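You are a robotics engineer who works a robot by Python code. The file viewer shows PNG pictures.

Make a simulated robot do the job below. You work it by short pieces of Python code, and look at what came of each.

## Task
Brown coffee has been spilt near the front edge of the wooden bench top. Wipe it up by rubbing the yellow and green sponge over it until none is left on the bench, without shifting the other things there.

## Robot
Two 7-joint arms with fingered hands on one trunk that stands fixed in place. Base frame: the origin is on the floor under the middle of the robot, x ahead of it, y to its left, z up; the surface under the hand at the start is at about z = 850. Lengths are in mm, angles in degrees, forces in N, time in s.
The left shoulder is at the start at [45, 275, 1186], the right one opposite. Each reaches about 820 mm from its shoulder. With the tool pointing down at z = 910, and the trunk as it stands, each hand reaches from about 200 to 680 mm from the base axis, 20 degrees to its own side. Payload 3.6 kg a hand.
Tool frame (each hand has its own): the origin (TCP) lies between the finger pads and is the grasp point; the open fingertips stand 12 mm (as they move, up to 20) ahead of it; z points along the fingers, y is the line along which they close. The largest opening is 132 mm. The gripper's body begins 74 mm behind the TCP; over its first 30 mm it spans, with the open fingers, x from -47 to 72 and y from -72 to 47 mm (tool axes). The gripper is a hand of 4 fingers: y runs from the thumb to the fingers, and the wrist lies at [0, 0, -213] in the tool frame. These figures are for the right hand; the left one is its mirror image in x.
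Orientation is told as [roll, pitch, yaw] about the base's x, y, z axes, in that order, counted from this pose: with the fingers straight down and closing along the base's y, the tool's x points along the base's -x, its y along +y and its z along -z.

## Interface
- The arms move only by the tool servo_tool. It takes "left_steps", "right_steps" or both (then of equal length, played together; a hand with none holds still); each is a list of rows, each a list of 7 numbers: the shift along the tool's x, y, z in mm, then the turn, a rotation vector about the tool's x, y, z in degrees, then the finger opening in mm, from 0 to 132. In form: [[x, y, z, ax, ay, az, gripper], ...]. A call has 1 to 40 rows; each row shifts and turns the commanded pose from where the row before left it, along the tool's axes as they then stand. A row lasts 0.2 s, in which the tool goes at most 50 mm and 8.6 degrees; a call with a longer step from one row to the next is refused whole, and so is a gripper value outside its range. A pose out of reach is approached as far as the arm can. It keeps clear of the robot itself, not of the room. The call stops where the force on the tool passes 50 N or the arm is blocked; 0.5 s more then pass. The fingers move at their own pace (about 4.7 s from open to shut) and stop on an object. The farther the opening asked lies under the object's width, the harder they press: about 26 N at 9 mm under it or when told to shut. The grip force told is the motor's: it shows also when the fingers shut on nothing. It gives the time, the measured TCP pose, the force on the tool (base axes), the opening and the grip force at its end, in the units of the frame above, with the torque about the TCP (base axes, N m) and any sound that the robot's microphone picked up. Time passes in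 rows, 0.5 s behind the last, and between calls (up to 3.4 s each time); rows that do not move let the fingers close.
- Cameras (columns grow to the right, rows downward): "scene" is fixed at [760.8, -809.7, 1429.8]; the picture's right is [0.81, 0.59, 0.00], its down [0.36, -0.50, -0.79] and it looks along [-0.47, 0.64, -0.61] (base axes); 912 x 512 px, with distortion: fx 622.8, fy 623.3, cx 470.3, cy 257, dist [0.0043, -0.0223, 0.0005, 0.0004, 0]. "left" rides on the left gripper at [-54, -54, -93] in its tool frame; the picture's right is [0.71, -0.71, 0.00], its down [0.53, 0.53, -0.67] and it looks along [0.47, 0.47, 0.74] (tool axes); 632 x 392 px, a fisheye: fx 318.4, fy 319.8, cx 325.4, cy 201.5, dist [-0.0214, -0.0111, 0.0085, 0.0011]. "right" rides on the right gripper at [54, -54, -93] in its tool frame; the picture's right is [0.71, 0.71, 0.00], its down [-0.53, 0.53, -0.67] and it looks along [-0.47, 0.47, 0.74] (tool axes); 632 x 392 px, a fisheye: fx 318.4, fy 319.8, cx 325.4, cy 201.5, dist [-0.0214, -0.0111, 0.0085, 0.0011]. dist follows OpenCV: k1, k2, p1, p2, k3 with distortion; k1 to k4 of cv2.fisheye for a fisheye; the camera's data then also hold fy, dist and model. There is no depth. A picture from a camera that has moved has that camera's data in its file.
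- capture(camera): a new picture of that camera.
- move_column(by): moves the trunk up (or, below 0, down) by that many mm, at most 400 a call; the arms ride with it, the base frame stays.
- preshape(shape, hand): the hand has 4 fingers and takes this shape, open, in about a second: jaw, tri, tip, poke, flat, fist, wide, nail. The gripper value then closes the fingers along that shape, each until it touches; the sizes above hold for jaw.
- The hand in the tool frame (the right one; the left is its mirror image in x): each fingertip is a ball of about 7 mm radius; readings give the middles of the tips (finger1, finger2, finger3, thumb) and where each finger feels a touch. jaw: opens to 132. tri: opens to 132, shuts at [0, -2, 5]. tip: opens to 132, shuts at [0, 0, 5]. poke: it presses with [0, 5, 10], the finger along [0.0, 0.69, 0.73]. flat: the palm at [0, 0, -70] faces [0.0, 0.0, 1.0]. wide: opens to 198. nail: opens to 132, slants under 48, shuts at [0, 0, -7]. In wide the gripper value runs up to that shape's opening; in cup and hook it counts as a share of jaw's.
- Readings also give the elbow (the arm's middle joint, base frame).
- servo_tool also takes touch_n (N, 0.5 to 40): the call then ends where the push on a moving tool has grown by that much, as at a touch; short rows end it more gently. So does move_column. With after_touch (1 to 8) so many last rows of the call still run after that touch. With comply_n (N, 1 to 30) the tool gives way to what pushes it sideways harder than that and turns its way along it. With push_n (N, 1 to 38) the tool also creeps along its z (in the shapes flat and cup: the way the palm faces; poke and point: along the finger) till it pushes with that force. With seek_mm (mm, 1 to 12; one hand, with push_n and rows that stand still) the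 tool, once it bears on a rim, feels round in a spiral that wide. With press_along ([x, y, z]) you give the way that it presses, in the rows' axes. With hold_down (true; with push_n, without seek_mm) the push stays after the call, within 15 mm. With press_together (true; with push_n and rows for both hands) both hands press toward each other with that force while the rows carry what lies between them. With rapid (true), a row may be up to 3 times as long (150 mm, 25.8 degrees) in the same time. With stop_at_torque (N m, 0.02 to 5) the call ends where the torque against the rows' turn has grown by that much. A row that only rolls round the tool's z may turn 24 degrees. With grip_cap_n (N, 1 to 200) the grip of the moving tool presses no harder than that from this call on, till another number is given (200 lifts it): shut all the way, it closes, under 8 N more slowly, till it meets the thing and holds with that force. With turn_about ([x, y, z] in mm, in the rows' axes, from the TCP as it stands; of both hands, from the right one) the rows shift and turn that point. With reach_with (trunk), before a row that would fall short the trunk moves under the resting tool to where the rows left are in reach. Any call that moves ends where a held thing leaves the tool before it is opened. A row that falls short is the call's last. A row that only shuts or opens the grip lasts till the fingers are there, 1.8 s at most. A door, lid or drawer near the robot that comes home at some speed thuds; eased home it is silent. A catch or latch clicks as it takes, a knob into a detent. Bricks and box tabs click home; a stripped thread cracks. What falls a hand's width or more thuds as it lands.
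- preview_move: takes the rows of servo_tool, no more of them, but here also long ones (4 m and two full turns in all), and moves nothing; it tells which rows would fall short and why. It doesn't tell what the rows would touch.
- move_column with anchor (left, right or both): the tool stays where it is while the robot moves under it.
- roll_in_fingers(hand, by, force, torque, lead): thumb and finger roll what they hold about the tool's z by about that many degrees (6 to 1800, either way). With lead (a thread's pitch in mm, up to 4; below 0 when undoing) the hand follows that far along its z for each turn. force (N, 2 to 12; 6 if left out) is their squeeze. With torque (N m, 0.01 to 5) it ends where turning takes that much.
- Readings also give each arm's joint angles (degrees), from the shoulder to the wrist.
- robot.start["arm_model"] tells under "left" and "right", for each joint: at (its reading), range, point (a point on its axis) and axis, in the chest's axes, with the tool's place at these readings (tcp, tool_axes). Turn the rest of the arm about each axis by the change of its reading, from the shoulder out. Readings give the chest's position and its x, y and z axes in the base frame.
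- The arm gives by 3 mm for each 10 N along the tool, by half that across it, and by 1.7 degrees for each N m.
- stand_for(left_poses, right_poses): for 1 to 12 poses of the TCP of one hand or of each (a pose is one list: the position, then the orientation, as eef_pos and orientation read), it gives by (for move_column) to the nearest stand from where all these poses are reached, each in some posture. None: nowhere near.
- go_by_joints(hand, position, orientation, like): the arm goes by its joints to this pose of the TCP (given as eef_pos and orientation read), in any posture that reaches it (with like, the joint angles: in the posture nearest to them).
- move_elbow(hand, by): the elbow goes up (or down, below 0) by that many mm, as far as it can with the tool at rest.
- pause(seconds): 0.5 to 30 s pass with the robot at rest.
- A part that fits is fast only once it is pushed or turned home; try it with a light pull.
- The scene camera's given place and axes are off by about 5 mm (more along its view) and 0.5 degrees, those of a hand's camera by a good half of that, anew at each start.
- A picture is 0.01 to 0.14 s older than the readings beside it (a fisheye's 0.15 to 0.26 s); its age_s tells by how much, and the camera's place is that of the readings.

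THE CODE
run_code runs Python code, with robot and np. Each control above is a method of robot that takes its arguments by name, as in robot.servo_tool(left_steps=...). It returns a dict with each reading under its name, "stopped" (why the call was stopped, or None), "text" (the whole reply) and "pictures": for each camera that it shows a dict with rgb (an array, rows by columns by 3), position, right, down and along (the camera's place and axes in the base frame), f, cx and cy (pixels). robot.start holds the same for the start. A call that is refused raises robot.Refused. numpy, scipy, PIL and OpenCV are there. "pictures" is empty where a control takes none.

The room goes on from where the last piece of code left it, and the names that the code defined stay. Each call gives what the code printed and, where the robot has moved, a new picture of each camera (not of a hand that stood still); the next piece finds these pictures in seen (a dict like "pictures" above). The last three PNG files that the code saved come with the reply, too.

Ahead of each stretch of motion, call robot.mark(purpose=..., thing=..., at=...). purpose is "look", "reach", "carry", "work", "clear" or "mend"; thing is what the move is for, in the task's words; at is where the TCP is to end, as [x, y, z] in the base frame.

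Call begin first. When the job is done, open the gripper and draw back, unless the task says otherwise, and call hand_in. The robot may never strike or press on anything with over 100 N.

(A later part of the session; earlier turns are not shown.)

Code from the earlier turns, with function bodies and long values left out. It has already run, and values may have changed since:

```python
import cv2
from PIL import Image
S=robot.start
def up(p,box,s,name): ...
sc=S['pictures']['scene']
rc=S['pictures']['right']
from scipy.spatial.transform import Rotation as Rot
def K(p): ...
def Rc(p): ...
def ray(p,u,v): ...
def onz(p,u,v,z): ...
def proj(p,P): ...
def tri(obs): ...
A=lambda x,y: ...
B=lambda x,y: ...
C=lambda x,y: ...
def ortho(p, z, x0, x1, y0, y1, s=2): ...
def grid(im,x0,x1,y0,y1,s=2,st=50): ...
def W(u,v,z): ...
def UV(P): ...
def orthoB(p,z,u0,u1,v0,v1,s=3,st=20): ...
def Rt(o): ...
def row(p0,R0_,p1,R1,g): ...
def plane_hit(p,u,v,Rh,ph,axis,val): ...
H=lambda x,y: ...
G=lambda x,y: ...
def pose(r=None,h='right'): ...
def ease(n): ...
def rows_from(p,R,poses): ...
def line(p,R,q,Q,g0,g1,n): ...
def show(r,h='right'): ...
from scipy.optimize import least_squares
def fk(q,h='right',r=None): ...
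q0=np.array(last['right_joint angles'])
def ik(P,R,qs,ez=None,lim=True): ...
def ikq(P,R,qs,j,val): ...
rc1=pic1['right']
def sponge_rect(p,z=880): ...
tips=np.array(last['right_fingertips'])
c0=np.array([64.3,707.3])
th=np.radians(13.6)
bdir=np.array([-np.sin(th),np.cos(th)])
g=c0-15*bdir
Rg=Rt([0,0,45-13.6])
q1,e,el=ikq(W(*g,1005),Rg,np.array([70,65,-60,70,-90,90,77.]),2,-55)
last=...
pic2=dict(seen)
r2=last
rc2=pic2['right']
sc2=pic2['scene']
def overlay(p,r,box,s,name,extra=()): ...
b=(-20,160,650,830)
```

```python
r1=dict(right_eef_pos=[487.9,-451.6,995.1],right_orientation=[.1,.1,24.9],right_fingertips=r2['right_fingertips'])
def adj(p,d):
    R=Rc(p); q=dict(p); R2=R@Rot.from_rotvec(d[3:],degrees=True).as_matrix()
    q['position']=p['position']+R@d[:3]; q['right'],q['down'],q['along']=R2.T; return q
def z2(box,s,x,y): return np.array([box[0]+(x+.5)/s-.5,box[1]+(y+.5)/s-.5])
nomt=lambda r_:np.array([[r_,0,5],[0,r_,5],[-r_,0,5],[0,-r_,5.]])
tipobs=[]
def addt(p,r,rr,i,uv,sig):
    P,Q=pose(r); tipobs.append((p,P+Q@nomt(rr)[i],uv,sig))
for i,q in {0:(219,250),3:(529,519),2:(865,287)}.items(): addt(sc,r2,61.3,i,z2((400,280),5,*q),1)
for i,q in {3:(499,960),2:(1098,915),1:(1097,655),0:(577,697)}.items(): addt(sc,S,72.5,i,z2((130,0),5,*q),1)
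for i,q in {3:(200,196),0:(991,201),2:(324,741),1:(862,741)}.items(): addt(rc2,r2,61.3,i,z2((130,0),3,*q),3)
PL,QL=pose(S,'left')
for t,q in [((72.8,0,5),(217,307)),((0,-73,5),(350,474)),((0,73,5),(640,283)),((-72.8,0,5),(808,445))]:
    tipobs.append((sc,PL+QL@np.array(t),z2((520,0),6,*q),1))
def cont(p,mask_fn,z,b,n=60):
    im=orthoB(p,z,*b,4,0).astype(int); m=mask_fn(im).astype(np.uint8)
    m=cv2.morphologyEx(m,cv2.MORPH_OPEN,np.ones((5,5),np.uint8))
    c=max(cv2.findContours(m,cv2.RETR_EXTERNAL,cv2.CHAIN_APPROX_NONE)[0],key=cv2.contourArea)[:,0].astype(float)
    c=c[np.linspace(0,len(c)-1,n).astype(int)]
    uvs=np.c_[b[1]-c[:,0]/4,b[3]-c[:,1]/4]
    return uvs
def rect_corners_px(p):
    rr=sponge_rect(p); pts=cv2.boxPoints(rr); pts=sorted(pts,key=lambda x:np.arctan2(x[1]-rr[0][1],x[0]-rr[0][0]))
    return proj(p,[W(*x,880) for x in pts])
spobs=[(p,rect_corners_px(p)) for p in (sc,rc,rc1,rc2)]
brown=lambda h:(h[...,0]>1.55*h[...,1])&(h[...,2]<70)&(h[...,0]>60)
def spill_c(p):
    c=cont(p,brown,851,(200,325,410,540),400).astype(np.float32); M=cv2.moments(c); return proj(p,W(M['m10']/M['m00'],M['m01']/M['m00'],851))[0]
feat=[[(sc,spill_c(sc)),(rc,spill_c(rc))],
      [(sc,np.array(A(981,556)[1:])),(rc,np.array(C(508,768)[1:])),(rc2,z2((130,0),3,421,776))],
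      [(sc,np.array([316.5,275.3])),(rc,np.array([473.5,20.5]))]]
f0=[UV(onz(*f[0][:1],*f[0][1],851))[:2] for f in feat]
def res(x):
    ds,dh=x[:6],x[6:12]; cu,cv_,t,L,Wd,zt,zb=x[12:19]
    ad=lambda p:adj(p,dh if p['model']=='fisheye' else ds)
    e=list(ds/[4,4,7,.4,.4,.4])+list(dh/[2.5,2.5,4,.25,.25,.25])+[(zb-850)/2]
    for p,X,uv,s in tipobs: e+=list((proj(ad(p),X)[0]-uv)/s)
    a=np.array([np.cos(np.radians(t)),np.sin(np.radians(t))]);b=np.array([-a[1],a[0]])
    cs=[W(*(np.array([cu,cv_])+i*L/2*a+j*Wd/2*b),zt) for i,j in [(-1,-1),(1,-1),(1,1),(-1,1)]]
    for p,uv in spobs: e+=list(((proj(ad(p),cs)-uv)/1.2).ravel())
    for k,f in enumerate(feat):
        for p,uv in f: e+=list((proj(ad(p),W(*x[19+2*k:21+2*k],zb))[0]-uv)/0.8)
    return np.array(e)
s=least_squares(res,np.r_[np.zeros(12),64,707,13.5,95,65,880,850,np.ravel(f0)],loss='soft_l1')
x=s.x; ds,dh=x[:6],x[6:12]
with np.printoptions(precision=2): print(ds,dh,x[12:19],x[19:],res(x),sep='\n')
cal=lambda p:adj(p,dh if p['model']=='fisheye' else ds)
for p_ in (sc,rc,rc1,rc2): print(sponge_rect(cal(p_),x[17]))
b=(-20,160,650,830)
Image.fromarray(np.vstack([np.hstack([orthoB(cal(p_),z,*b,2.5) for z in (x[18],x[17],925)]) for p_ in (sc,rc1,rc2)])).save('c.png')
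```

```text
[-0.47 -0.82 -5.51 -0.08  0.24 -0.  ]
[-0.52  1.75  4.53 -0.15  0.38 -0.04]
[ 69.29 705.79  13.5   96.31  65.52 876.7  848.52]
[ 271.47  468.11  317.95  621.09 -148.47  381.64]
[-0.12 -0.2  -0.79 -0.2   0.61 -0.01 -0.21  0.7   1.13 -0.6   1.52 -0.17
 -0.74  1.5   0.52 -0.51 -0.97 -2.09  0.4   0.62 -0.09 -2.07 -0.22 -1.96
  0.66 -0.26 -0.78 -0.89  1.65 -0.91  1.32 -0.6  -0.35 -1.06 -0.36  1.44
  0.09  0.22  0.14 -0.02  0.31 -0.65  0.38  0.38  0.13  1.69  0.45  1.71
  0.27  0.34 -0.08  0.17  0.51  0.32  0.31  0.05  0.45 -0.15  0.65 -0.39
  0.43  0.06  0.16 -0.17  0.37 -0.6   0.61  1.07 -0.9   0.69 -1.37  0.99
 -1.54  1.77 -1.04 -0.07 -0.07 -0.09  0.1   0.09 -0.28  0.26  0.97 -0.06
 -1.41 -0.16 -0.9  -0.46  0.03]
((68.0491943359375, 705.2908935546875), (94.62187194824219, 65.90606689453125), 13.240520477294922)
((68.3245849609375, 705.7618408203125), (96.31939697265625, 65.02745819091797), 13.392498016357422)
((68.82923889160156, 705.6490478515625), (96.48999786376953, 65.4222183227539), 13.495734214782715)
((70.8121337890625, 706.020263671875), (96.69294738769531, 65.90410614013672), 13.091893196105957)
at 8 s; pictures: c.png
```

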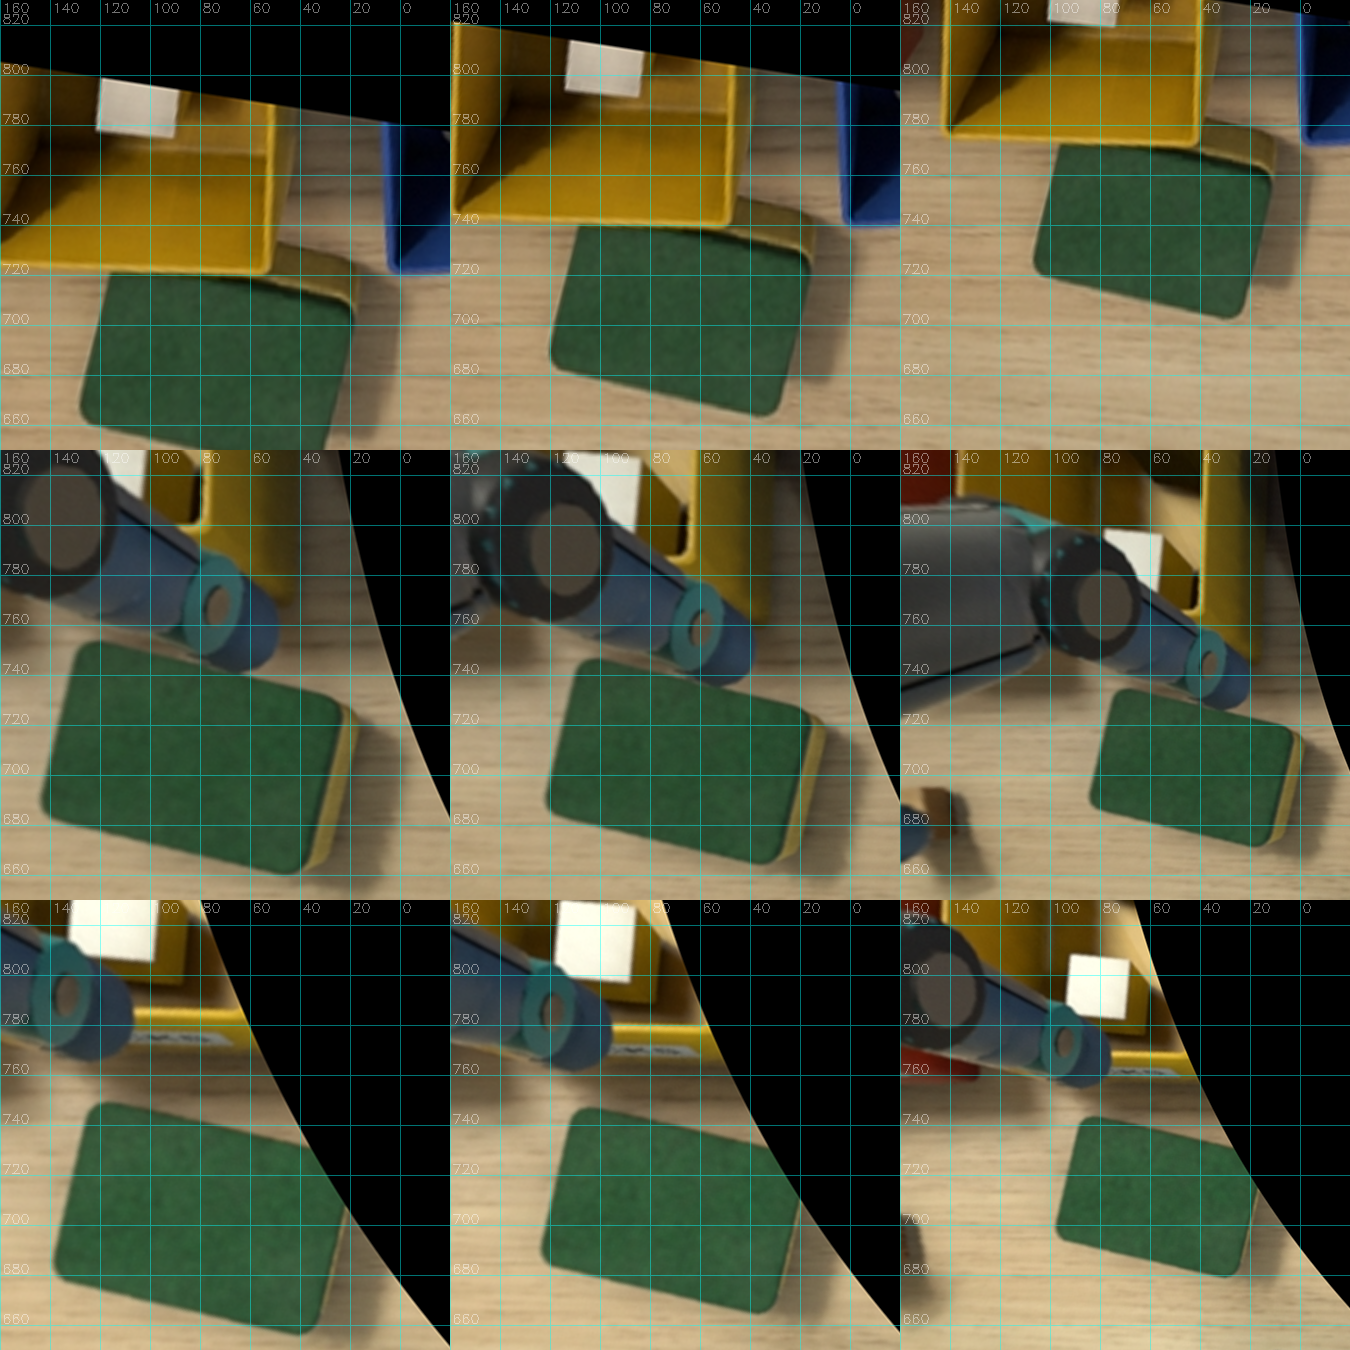

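```python
c0=np.array([67.5,706.]); g=c0-16*bdir
robot.mark(purpose='reach',thing='yellow and green sponge',at=[float(x) for x in W(*g,871)])
p,R=pose()
rows=rows_from(p,R,line(p,R,W(*g,897),Rg,109,109,7))
pv=robot.preview_move(right_steps=rows+[[0,0,27,0,0,0,109]])['text']; print(pv)
if 'every row' in pv:
    last=robot.servo_tool(right_steps=rows); show(last)
```

```text
every row is in reach
right fingertips at the last pose, as now bent (base frame): [[487.0, -471.0, 865.0], [507.0, -388.0, 864.0], [591.0, -408.0, 864.0], [571.0, -493.0, 865.0]]
time_s: 9.7
right_eef_pos: [537.7, -439.4, 895.3]
right_orientation: [-0.5, 0.3, 31.5]
right_wrist_force: [0.5, 0.0, 0.7]
right_ft_torque: [-0.02, 0.01, -0.04]
right_gripper_width: 109.1
right_grasp_force: 0.0
right_shape: jaw
right_fingertips: [[61.0, 0.5, 5.2], [0.4, 61.3, 4.6], [-60.8, 0.4, 4.2], [0.2, -61.9, 5.9]]
right_joint angles: [61.2, 62.6, -57.4, 70.8, -97.1, 86.8, 77.9]
right_elbow: [258.3, -505.8, 1133.8]
right joints allow a turn about the tool's z of: [90.0, -250.0]
trunk travel left (down, up): [-439.0, 237.0]
chest position: [6.5, -0.4, 1163.0]
uv [ 69.5 690.9 895.3]
at 10 s; pictures: scene, right
```

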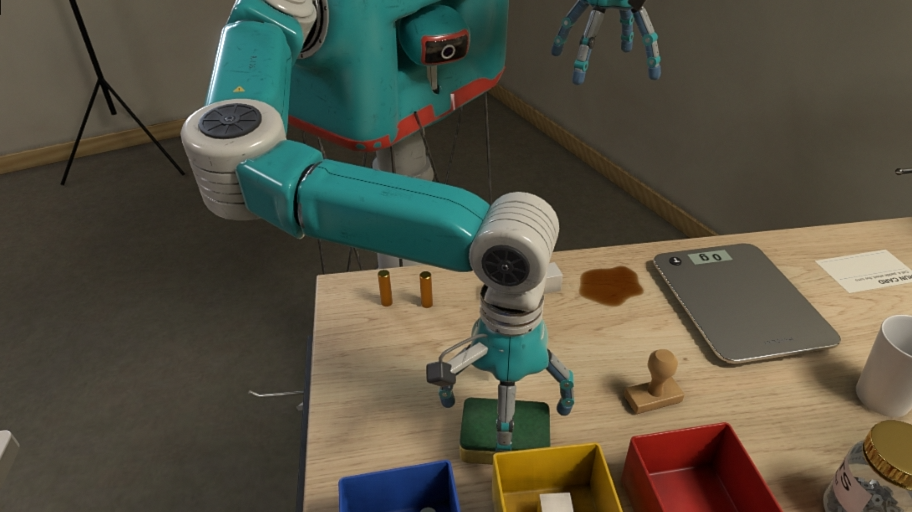

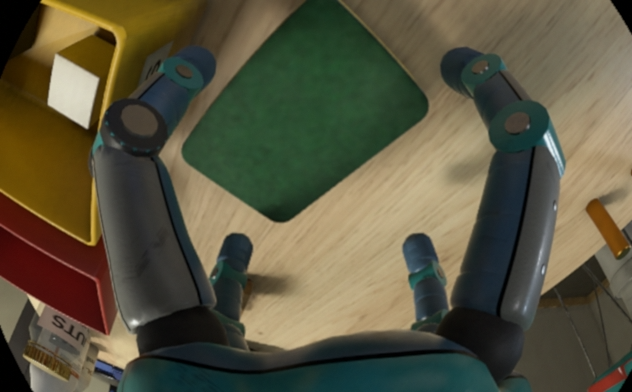

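```python
pic3=dict(seen); r3=last
for z in (875,877,879,881): print(z,sponge_rect(cal(pic3['right']),z))
P,Q=pose(); print([UV(P+Q@t) for t in np.array(last['right_fingertips'])])
overlay(cal(pic3['scene']),last,(410,330,630,490),5,'a.png')
Image.fromarray(orthoB(cal(pic3['right']),878,-20,160,610,800,4)).save('b.png')
```

```text
875 ((68.72569274902344, 707.0581665039062), (94.36336517333984, 64.2285385131836), 13.671307563781738)
877 ((67.6995849609375, 707.4423217773438), (92.73069763183594, 63.09663009643555), 13.626995086669922)
879 ((66.6578369140625, 707.8133544921875), (91.05679321289062, 61.893768310546875), 13.65041732788086)
881 ((65.63877868652344, 708.1874389648438), (89.41848754882812, 60.81397247314453), 13.590950012207031)
[array([ 10.3, 676.2, 890.4]), array([ 83.4, 631.2, 890.2]), array([128.7, 704.7, 890.8]), array([ 54.8, 751.1, 889.9])]
at 10 s; pictures: a.png, b.png
```

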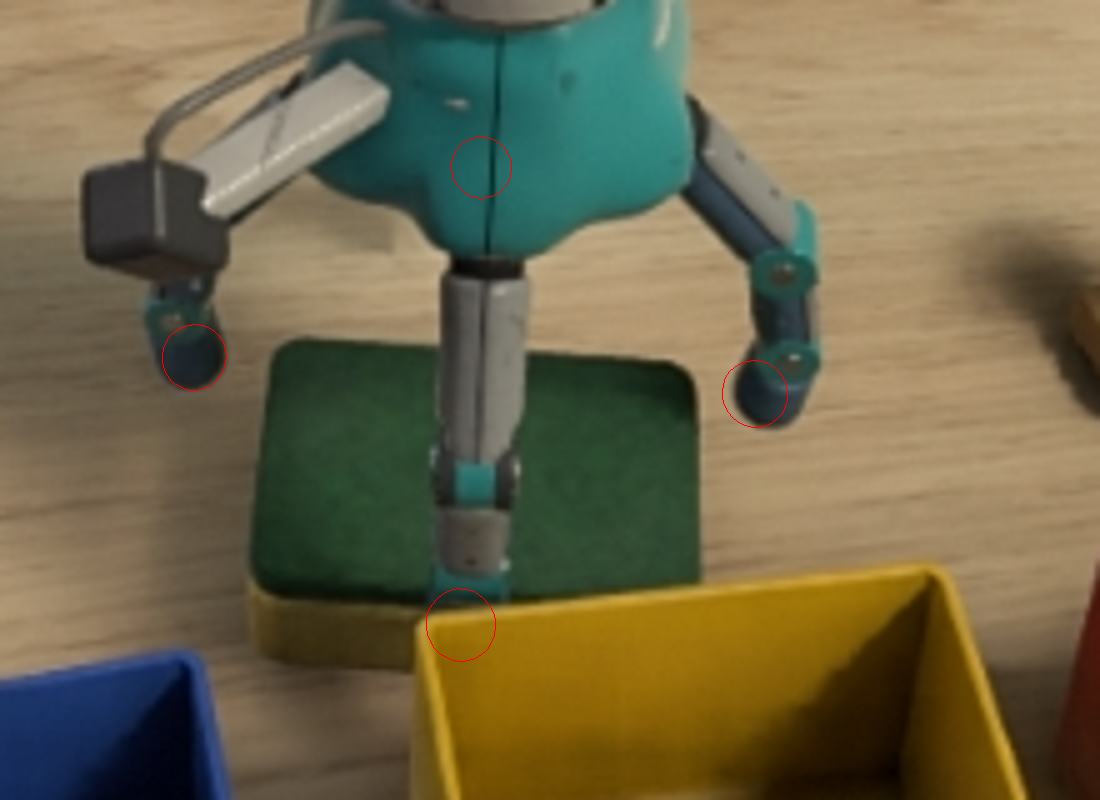

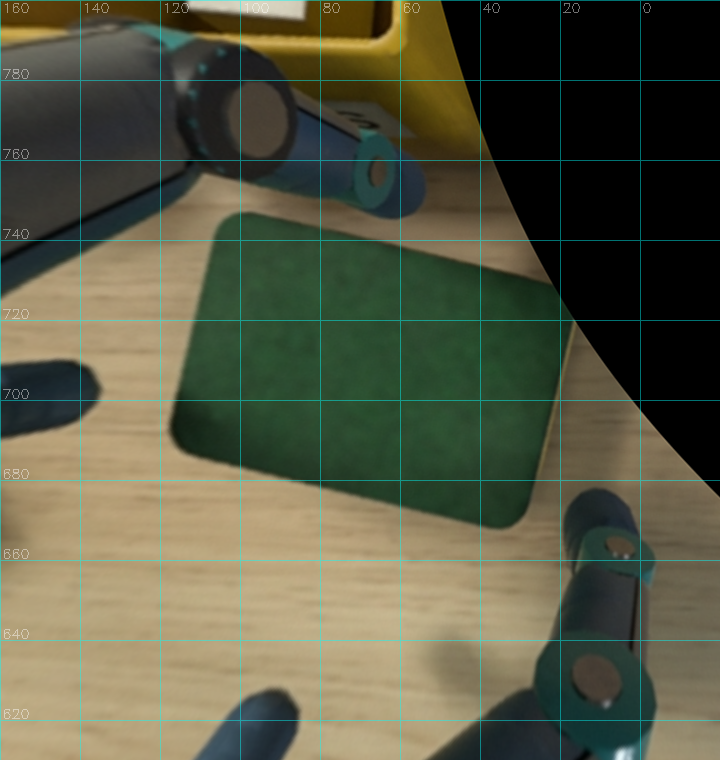

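```python
p,R=pose()
g=np.array([70.2,691.0])
Rg2=Rt([-.15,.1,31.4])
last=robot.servo_tool(right_steps=rows_from(p,R,line(p,R,W(*g,871),Rg2,109,109,3)),touch_n=3); show(last)
if not last['stopped']:
    rows=[[0,-1.5,0,0,0,0,104],[0,-1.5,0,0,0,0,99],[0,0,0,0,0,0,56],[0,0,0,0,0,0,56],[0,0,0,0,0,0,56]]
    last=robot.servo_tool(right_steps=rows,grip_cap_n=20); show(last)
```

```text
time_s: 11.2
right_eef_pos: [539.2, -438.7, 872.4]
right_orientation: [0.2, -0.1, 31.3]
right_wrist_force: [0.2, 0.3, 0.5]
right_ft_torque: [-0.05, 0.03, 0.01]
right_gripper_width: 109.1
right_grasp_force: 0.1
right_shape: jaw
right_fingertips: [[61.0, 0.5, 5.2], [0.4, 61.3, 4.6], [-60.8, 0.4, 4.2], [0.2, -61.9, 5.9]]
right_joint angles: [59.3, 61.0, -57.8, 68.9, -97.5, 84.1, 76.8]
right_elbow: [257.6, -499.5, 1118.6]
right joints allow a turn about the tool's z of: [90.0, -250.0]
trunk travel left (down, up): [-439.0, 237.0]
chest position: [6.6, -0.3, 1163.0]
uv [ 71.1 691.5 872.4]
time_s: 13.6
right_eef_pos: [540.2, -442.1, 873.2]
right_orientation: [0.2, -0.1, 31.3]
right_wrist_force: [0.3, 0.6, -0.1]
right_mean force: [-0.04, -0.23, 0.17]
right_ft_torque: [0.0, -0.04, 0.03]
right_gripper_width: 50.1
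right_grasp_force: 2.6
right_shape: jaw
right_fingertips: [[32.6, 0.2, 5.2], [-0.2, 17.6, 3.1], [-33.5, 0.0, 5.3], [0.1, -33.9, 5.0]]
right_joint angles: [59.4, 61.1, -57.7, 68.4, -97.4, 84.1, 76.2]
right_elbow: [258.2, -502.1, 1121.5]
right joints allow a turn about the tool's z of: [90.0, -240.0]
trunk travel left (down, up): [-439.0, 237.0]
chest position: [6.5, -0.4, 1163.0]
uv [ 69.4 694.6 873.2]
at 14 s; pictures: scene, right
```

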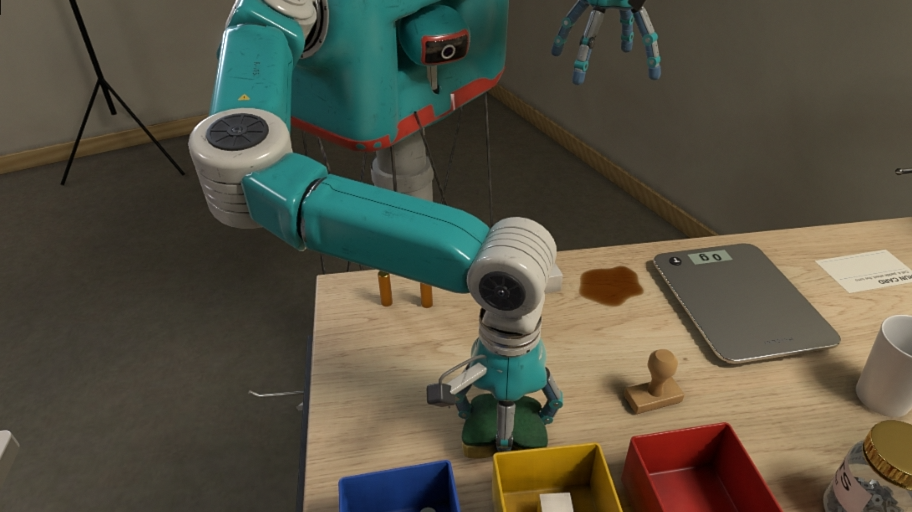

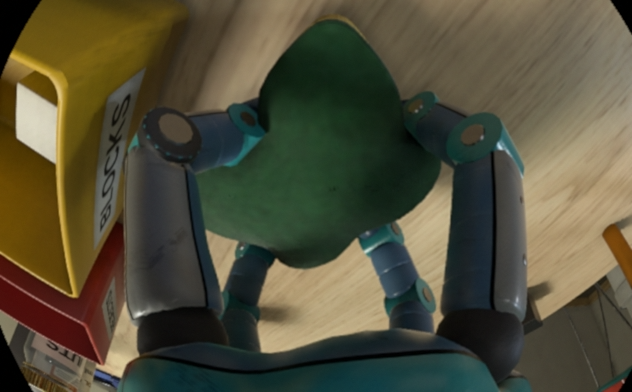

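```python
pic4=dict(seen); r4=last
print(last['text'])
overlay(pic4['scene'],last,(410,330,630,490),5,'a.png')
half=lambda p:adj(p,0.5*(dh if p['model']=='fisheye' else ds))
Image.fromarray(orthoB(half(pic4['right']),880,-20,160,610,800,4)).save('b.png')
b=(140,400,360,640)
Image.fromarray(np.hstack([orthoB(half(p_),850,*b,2.5) for p_ in (sc,rc)])).save('c.png')
```

```text
time_s: 13.6
left_eef_pos: [417.2, -27.0, 1123.3]
left_orientation: [0.0, 0.1, 0.1]
left_wrist_force: [-0.7, -0.2, 0.7]
left_mean force: [0.38, 0.27, 0.01]
left_ft_torque: [0.03, -0.02, -0.02]
left_gripper_width: 132.0
left_grasp_force: 0.0
left_shape: jaw
left_fingertips: [[-72.9, -0.4, 4.8], [0.0, 73.0, 4.1], [72.7, -0.3, 5.5], [0.8, -72.9, 5.0]]
left_joint angles: [105.3, 21.7, -63.4, 78.2, -77.4, 102.4, -8.9]
left_elbow: [344.6, 246.0, 1270.3]
right_eef_pos: [540.2, -442.1, 873.2]
right_orientation: [0.2, -0.1, 31.3]
right_wrist_force: [0.3, 0.6, -0.1]
right_mean force: [-0.04, -0.23, 0.17]
right_ft_torque: [0.0, -0.04, 0.03]
right_gripper_width: 50.1
right_grasp_force: 2.6
right_shape: jaw
right_fingertips: [[32.6, 0.2, 5.2], [-0.2, 17.6, 3.1], [-33.5, 0.0, 5.3], [0.1, -33.9, 5.0]]
right_joint angles: [59.4, 61.1, -57.7, 68.4, -97.4, 84.1, 76.2]
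right_elbow: [258.2, -502.1, 1121.5]
right joints allow a turn about the tool's z of: [90.0, -240.0]
trunk travel left (down, up): [-439.0, 237.0]
chest position: [6.5, -0.4, 1163.0]
chest axes: [[0.9997, 0.0, -0.0251], [0.0, 1.0, 0.0001], [0.0251, -0.0001, 0.9997]]
at 14 s; pictures: a.png, b.png, c.png
```

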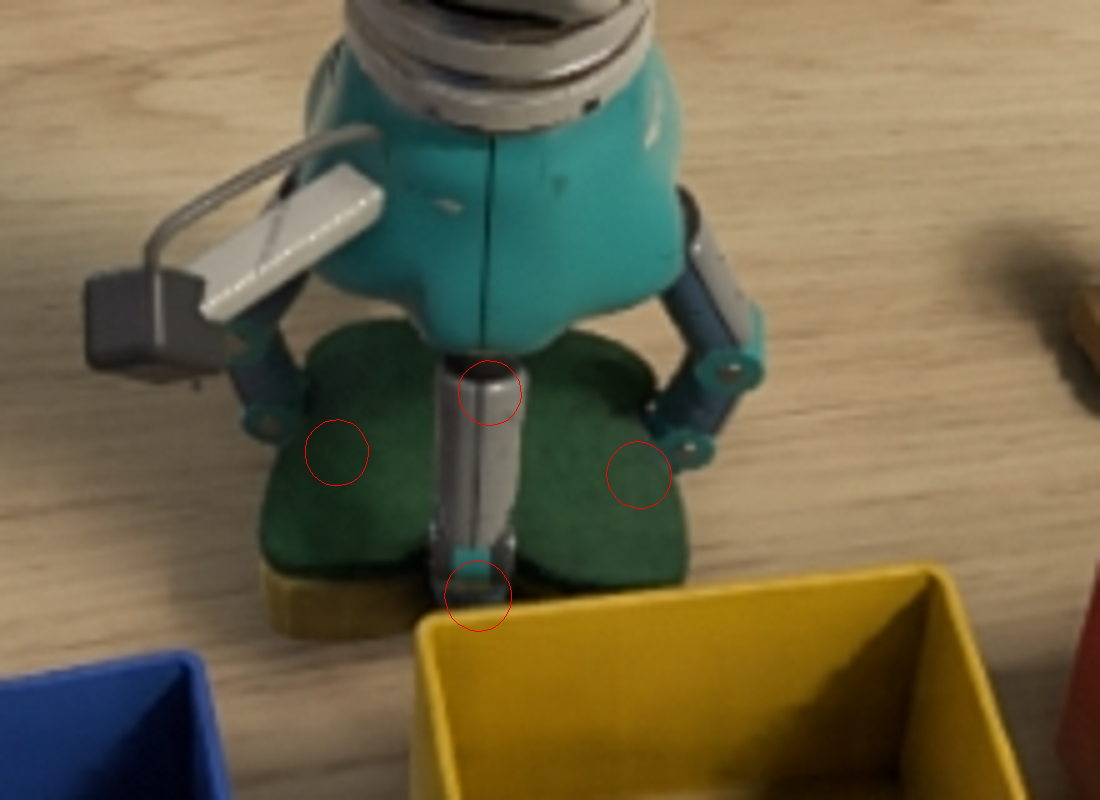

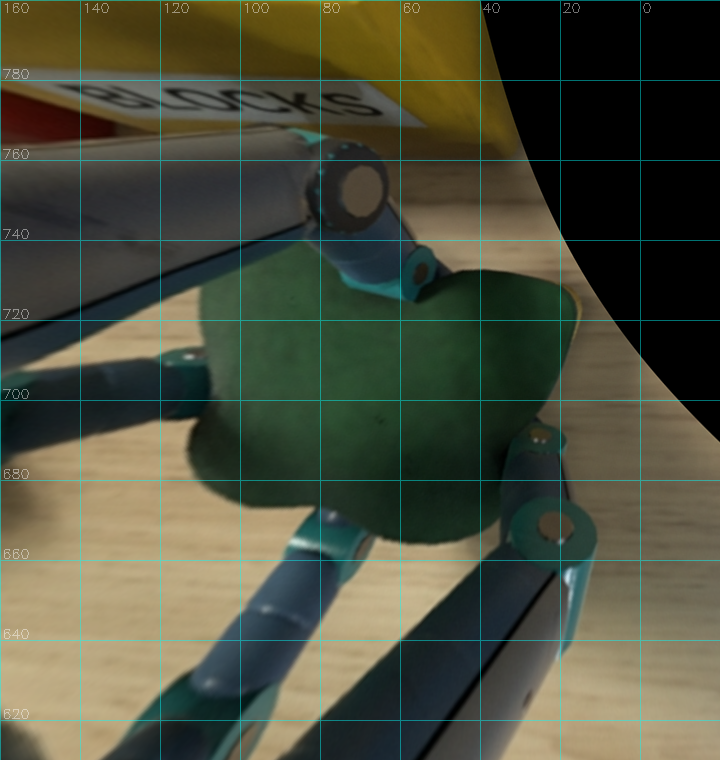

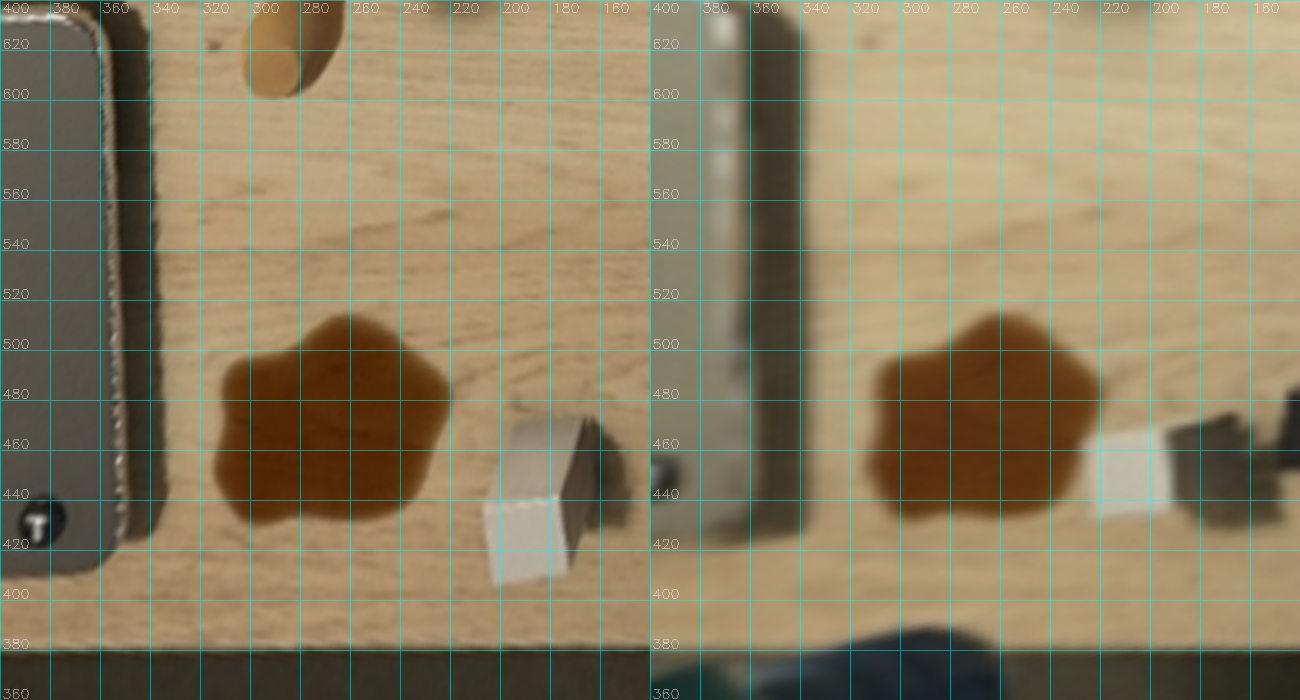

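```python
home_p,home_R=pose()
def bez(ctrl,s):
    c=[np.array(x,float) for x in ctrl]
    while len(c)>1: c=[a+(b-a)*s for a,b in zip(c[:-1],c[1:])]
    return c[0]
def curve(ctrl,R,Q,g0,g1,n):
    ss=np.linspace(0,1,400); pts=np.array([bez(ctrl,s) for s in ss]); L=np.r_[0,np.cumsum(np.linalg.norm(np.diff(pts,axis=0),axis=1))]
    rv=Rot.from_matrix(R.T@Q).as_rotvec()
    return [(bez(ctrl,np.interp(s*L[-1],L,ss)),R@Rot.from_rotvec(rv*s).as_matrix(),g0+(g1-g0)*s) for s in ease(n)]
Rw=Rt([0,0,45]); GR=56
p,R=pose(); u0=UV(p)
end=W(267,440,890)
path=curve([p,W(u0[0],u0[1]-5,950),W(100,580,945),W(267,540,940),W(267,440,950),end],R,Rw,GR,GR,16)
for q_,_,_ in path: print(UV(q_))
rr=rows_from(p,R,path)
pl,Rl=pose(h='left')
ll=rows_from(pl,Rl,line(pl,Rl,pl+[0,140,0],Rl,132,132,12))+[[0,0,0,0,0,0,132]]*4
pv=robot.preview_move(right_steps=rr,left_steps=ll)['text']; print(pv)
if 'fall short' not in pv:
    robot.mark(purpose='carry',thing='yellow and green sponge',at=[float(x) for x in end])
    last=robot.servo_tool(right_steps=rr,left_steps=ll); show(last,'both')
```

```text
[ 69.4 694.3 876.8]
[ 69.9 692.  887.4]
[ 72.8 684.3 902.7]
[ 81.2 668.5 917.9]
[ 96.4 646.8 928.8]
[117.1 622.4 935.6]
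[141.7 596.9 939.3]
[168.2 571.1 940.9]
[194.8 545.4 940.8]
[219.5 519.8 939.2]
[240.5 494.9 935.6]
[255.9 471.6 929. ]
[264.3 452.7 918. ]
[266.8 442.6 904.1]
[267.  440.2 893.6]
[267. 440. 890.]
every row is in reach
left fingertips at the last pose, as now bent (base frame): [[490.0, 113.0, 1120.0], [417.0, 186.0, 1120.0], [344.0, 113.0, 1120.0], [417.0, 40.0, 1120.0]]
right fingertips at the last pose, as now bent (base frame): [[475.0, -148.0, 882.0], [484.0, -105.0, 883.0], [527.0, -95.0, 882.0], [526.0, -147.0, 882.0]]
time_s: 18.3
left_eef_pos: [417.5, 114.6, 1126.1]
left_orientation: [0.0, 0.1, 0.1]
left_wrist_force: [0.5, 0.8, -0.5]
left_ft_torque: [0.01, 0.0, -0.01]
left_gripper_width: 132.0
left_grasp_force: 0.0
left_shape: jaw
left_fingertips: [[-72.9, -0.4, 4.8], [0.0, 73.0, 4.1], [72.7, -0.3, 5.5], [0.8, -72.9, 5.0]]
left_joint angles: [99.3, 46.1, -63.2, 99.2, -72.5, 102.0, -12.7]
left_elbow: [327.8, 379.7, 1272.7]
right_eef_pos: [499.6, -120.3, 888.5]
right_orientation: [0.0, 0.2, 45.1]
right_wrist_force: [-0.1, -0.1, 0.1]
right_ft_torque: [-0.03, 0.03, -0.01]
right_gripper_width: 53.3
right_grasp_force: 0.6
right_shape: jaw
right_fingertips: [[39.0, -0.1, 5.7], [-0.1, 25.5, 5.9], [-39.0, -0.1, 6.3], [0.3, -36.8, 6.8]]
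right_joint angles: [71.7, 33.2, -64.8, 83.7, -103.5, 91.2, 106.9]
right_elbow: [335.7, -358.8, 1102.4]
left joints allow a turn about the tool's z of: [160.0, -230.0]
right joints allow a turn about the tool's z of: [80.0, -280.0]
trunk travel left (down, up): [-439.0, 237.0]
chest position: [6.5, -0.2, 1162.4]
uv [268.2 438.3 888.5]
at 18 s; pictures: scene, right, left
```

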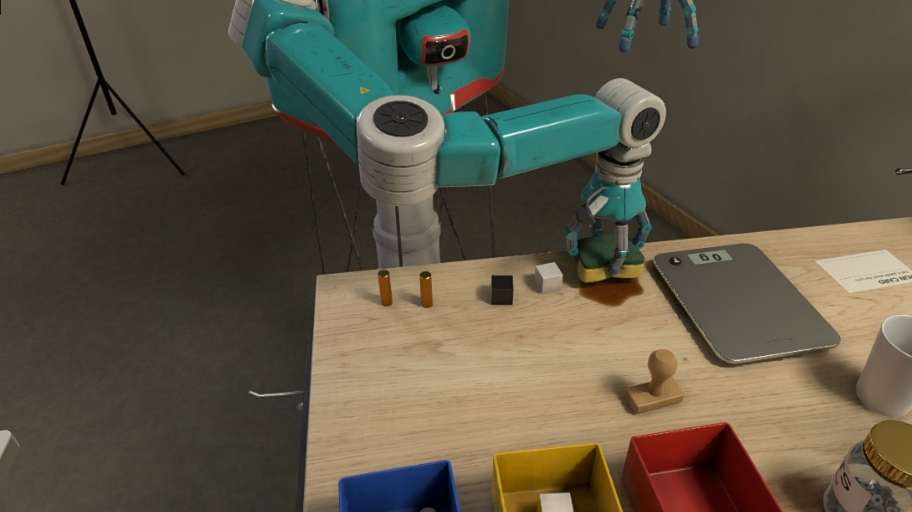

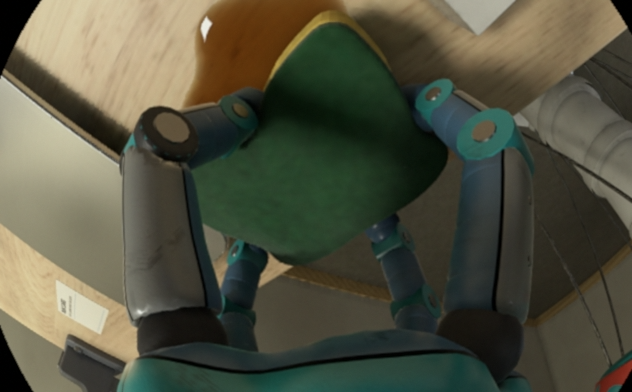

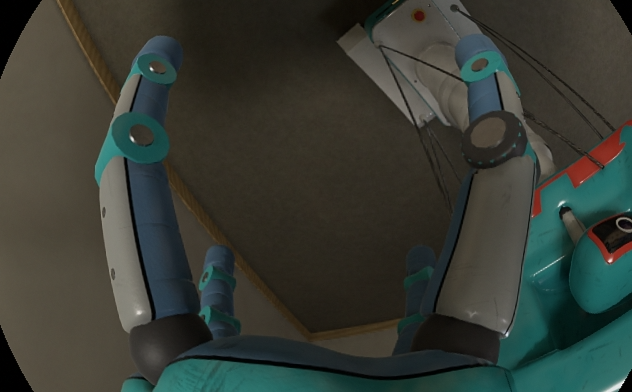

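```python
pic5=dict(seen); r5=last
overlay(half(pic5['scene']),last,(520,190,700,320),6,'a.png')
p,R=pose(); GR=47
robot.mark(purpose='work',thing='spilt coffee',at=[float(x) for x in W(267,438,870)])
rows=[[0,0,2,0,0,0,50],[0,0,4,0,0,0,GR],[0,0,5,0,0,0,GR],[0,0,4,0,0,0,GR],[0,0,3,0,0,0,GR],[0,0,1,0,0,0,GR],[0,0,0,0,0,0,GR],[0,0,0,0,0,0,GR]]
last=robot.servo_tool(right_steps=rows,grip_cap_n=8,touch_n=6); show(last)
```

```text
time_s: 20.4
right_eef_pos: [500.1, -120.9, 869.1]
right_orientation: [-0.1, 0.1, 45.0]
right_wrist_force: [0.9, -1.1, 1.4]
right_mean force: [0.3, 0.1, 1.7]
right_ft_torque: [-0.02, -0.04, 0.01]
right_gripper_width: 50.2
right_grasp_force: 6.0
right_shape: jaw
right_fingertips: [[35.1, -0.2, 6.7], [0.4, 22.2, 3.9], [-35.4, 0.0, 5.6], [-0.1, -33.9, 6.3]]
right_joint angles: [70.3, 32.5, -65.9, 82.6, -104.9, 89.4, 106.4]
right_elbow: [337.4, -362.7, 1096.5]
right joints allow a turn about the tool's z of: [70.0, -280.0]
trunk travel left (down, up): [-439.0, 237.0]
chest position: [6.5, -0.4, 1162.4]
uv [268.1 439.1 869.1]
at 20 s; pictures: scene, right, a.png
```

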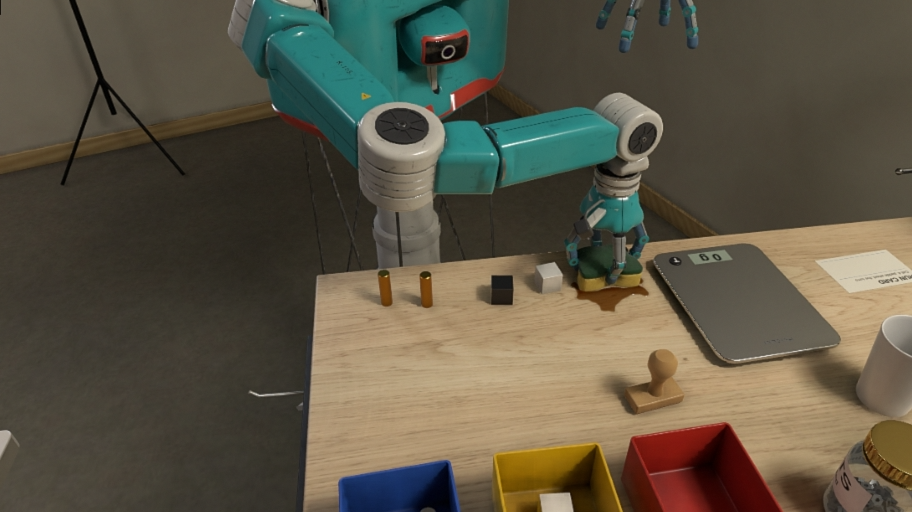

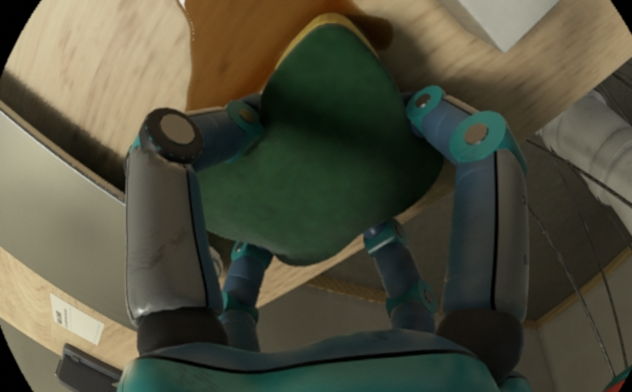

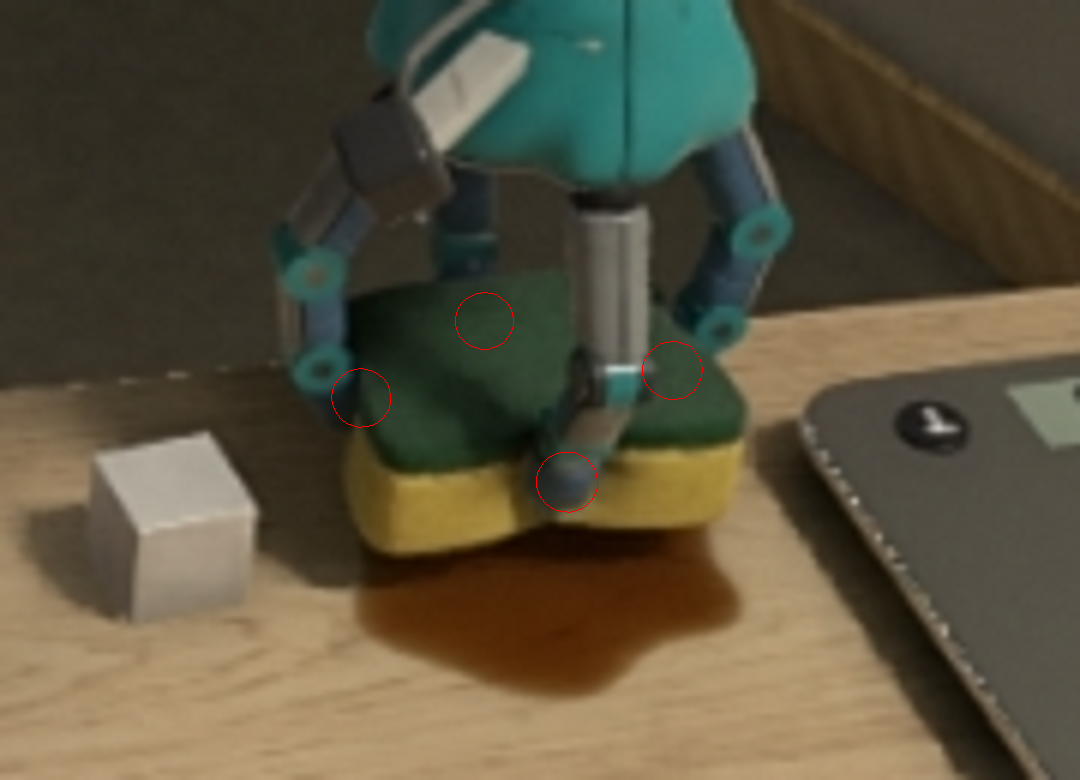

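```python
pic6=dict(seen); r6=last
def cap(c):
    r=robot.capture(camera=c); return r['pictures'][c]
s_=cap('scene'); h_=cap('right')
up(s_,(520,200,700,330),7,'a.png')
up(h_,(0,0,632,392),2,'b.png')
b=(140,400,360,600)
Image.fromarray(np.hstack([orthoB(half(p_),850,*b,2.5) for p_ in (s_,h_)])).save('c.png')
```

```text
at 21 s; pictures: a.png, b.png, c.png
```

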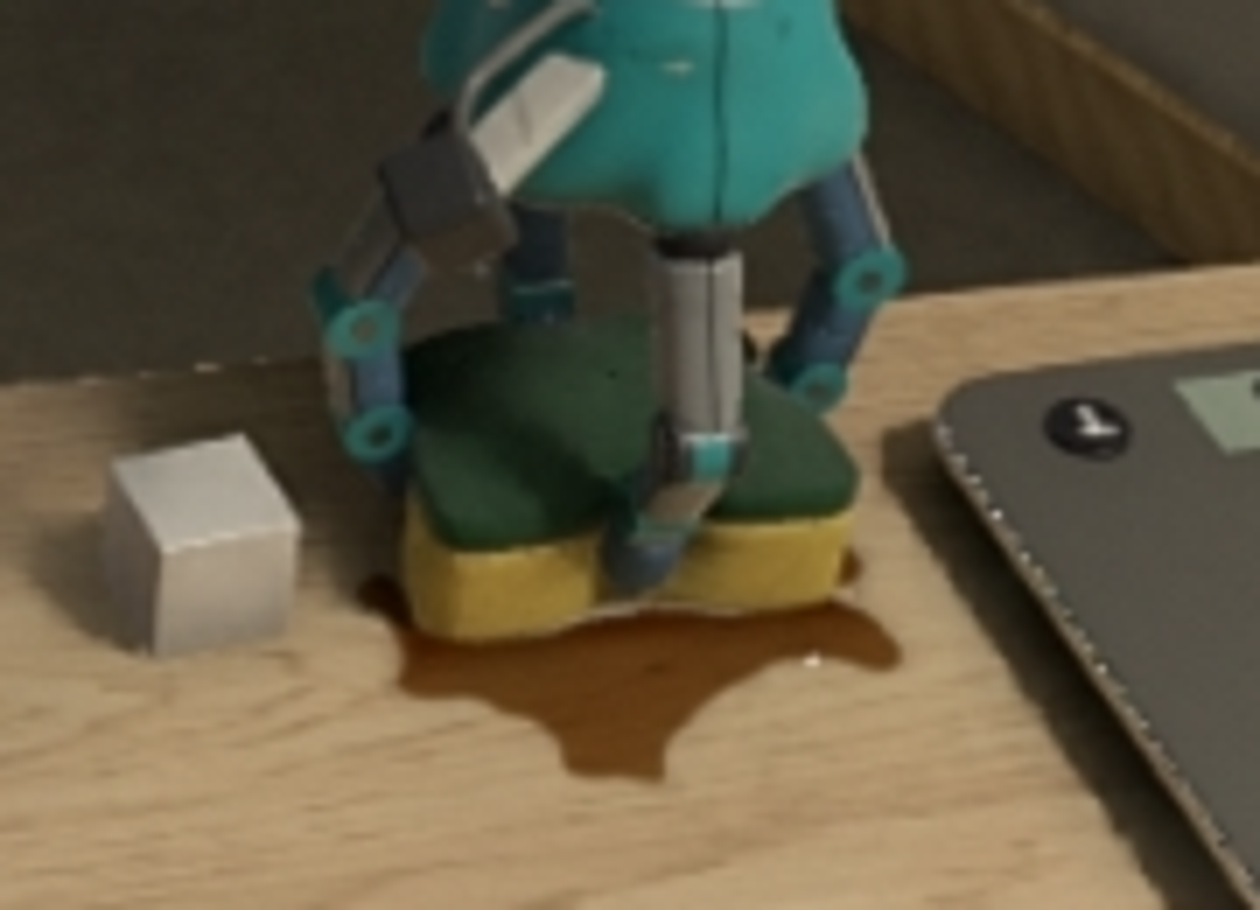

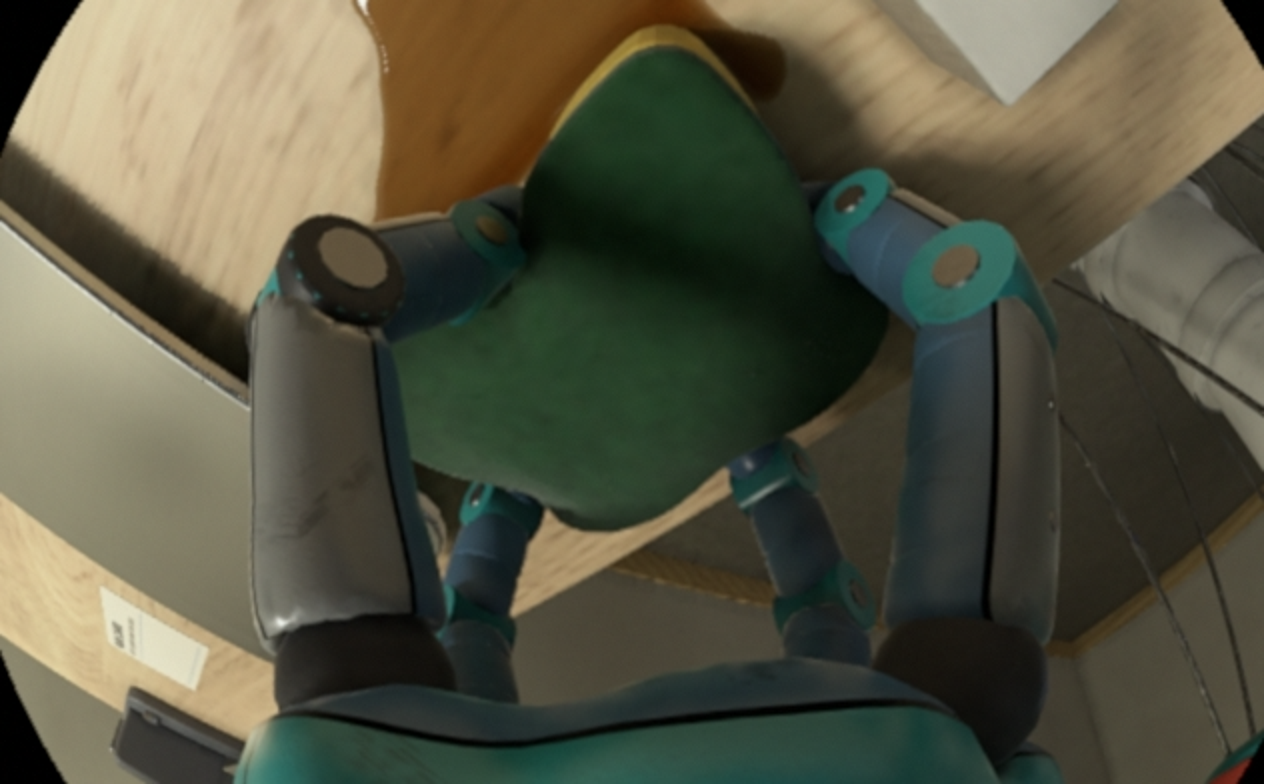

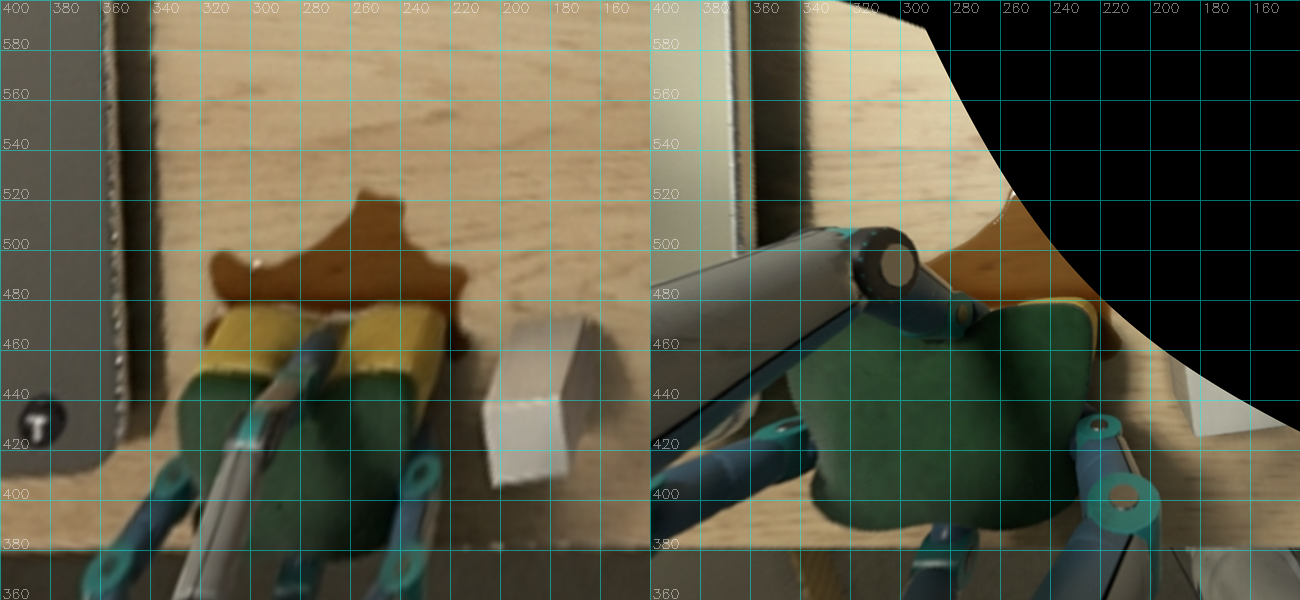

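```python
def wipe(way,speed,Q=None,**kw):
    # way: list of (u,v,z); even steps along the polyline
    p,R=pose(); pts=np.array([p]+[W(*w) for w in way]); L=np.r_[0,np.cumsum(np.linalg.norm(np.diff(pts,axis=0),axis=1))]
    n=int(np.ceil(L[-1]/(speed*.2))); ss=np.linspace(0,L[-1],n+1)[1:]
    P=np.array([np.interp(ss,L,pts[:,k]) for k in range(3)]).T
    return robot.servo_tool(right_steps=rows_from(p,Rw,[(q,Rw,GR) for q in P]),**kw)
def look(box=(520,200,720,360)):
    global s_,h_
    s_=cap('scene'); h_=cap('right')
    up(s_,box,6,'a.png')
    b=(140,400,360,640)
    Image.fromarray(np.hstack([orthoB(half(p_),850,*b,2.5) for p_ in (s_,h_)])).save('c.png')
robot.mark(purpose='work',thing='spilt coffee',at=[float(x) for x in W(267,510,867.5)])
last=wipe([(268,444,867.5),(267,510,867.5)],28); show(last); look()
```

```text
time_s: 23.6
right_eef_pos: [548.9, -173.0, 868.5]
right_orientation: [0.0, 0.0, 45.2]
right_wrist_force: [-0.8, 0.6, 2.3]
right_ft_torque: [-0.03, -0.04, -0.01]
right_gripper_width: 50.2
right_grasp_force: 7.2
right_shape: jaw
right_fingertips: [[36.1, 0.0, 5.7], [-0.4, 22.1, 5.0], [-34.9, -0.1, 5.4], [-0.1, -33.9, 6.3]]
right_joint angles: [71.1, 34.3, -65.1, 70.8, -103.4, 87.4, 93.2]
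right_elbow: [336.3, -366.8, 1103.0]
right joints allow a turn about the tool's z of: [80.0, -260.0]
trunk travel left (down, up): [-439.0, 237.0]
chest position: [6.3, -0.2, 1162.5]
uv [265.8 510.5 868.5]
at 24 s; pictures: scene, right, a.png, c.png
```

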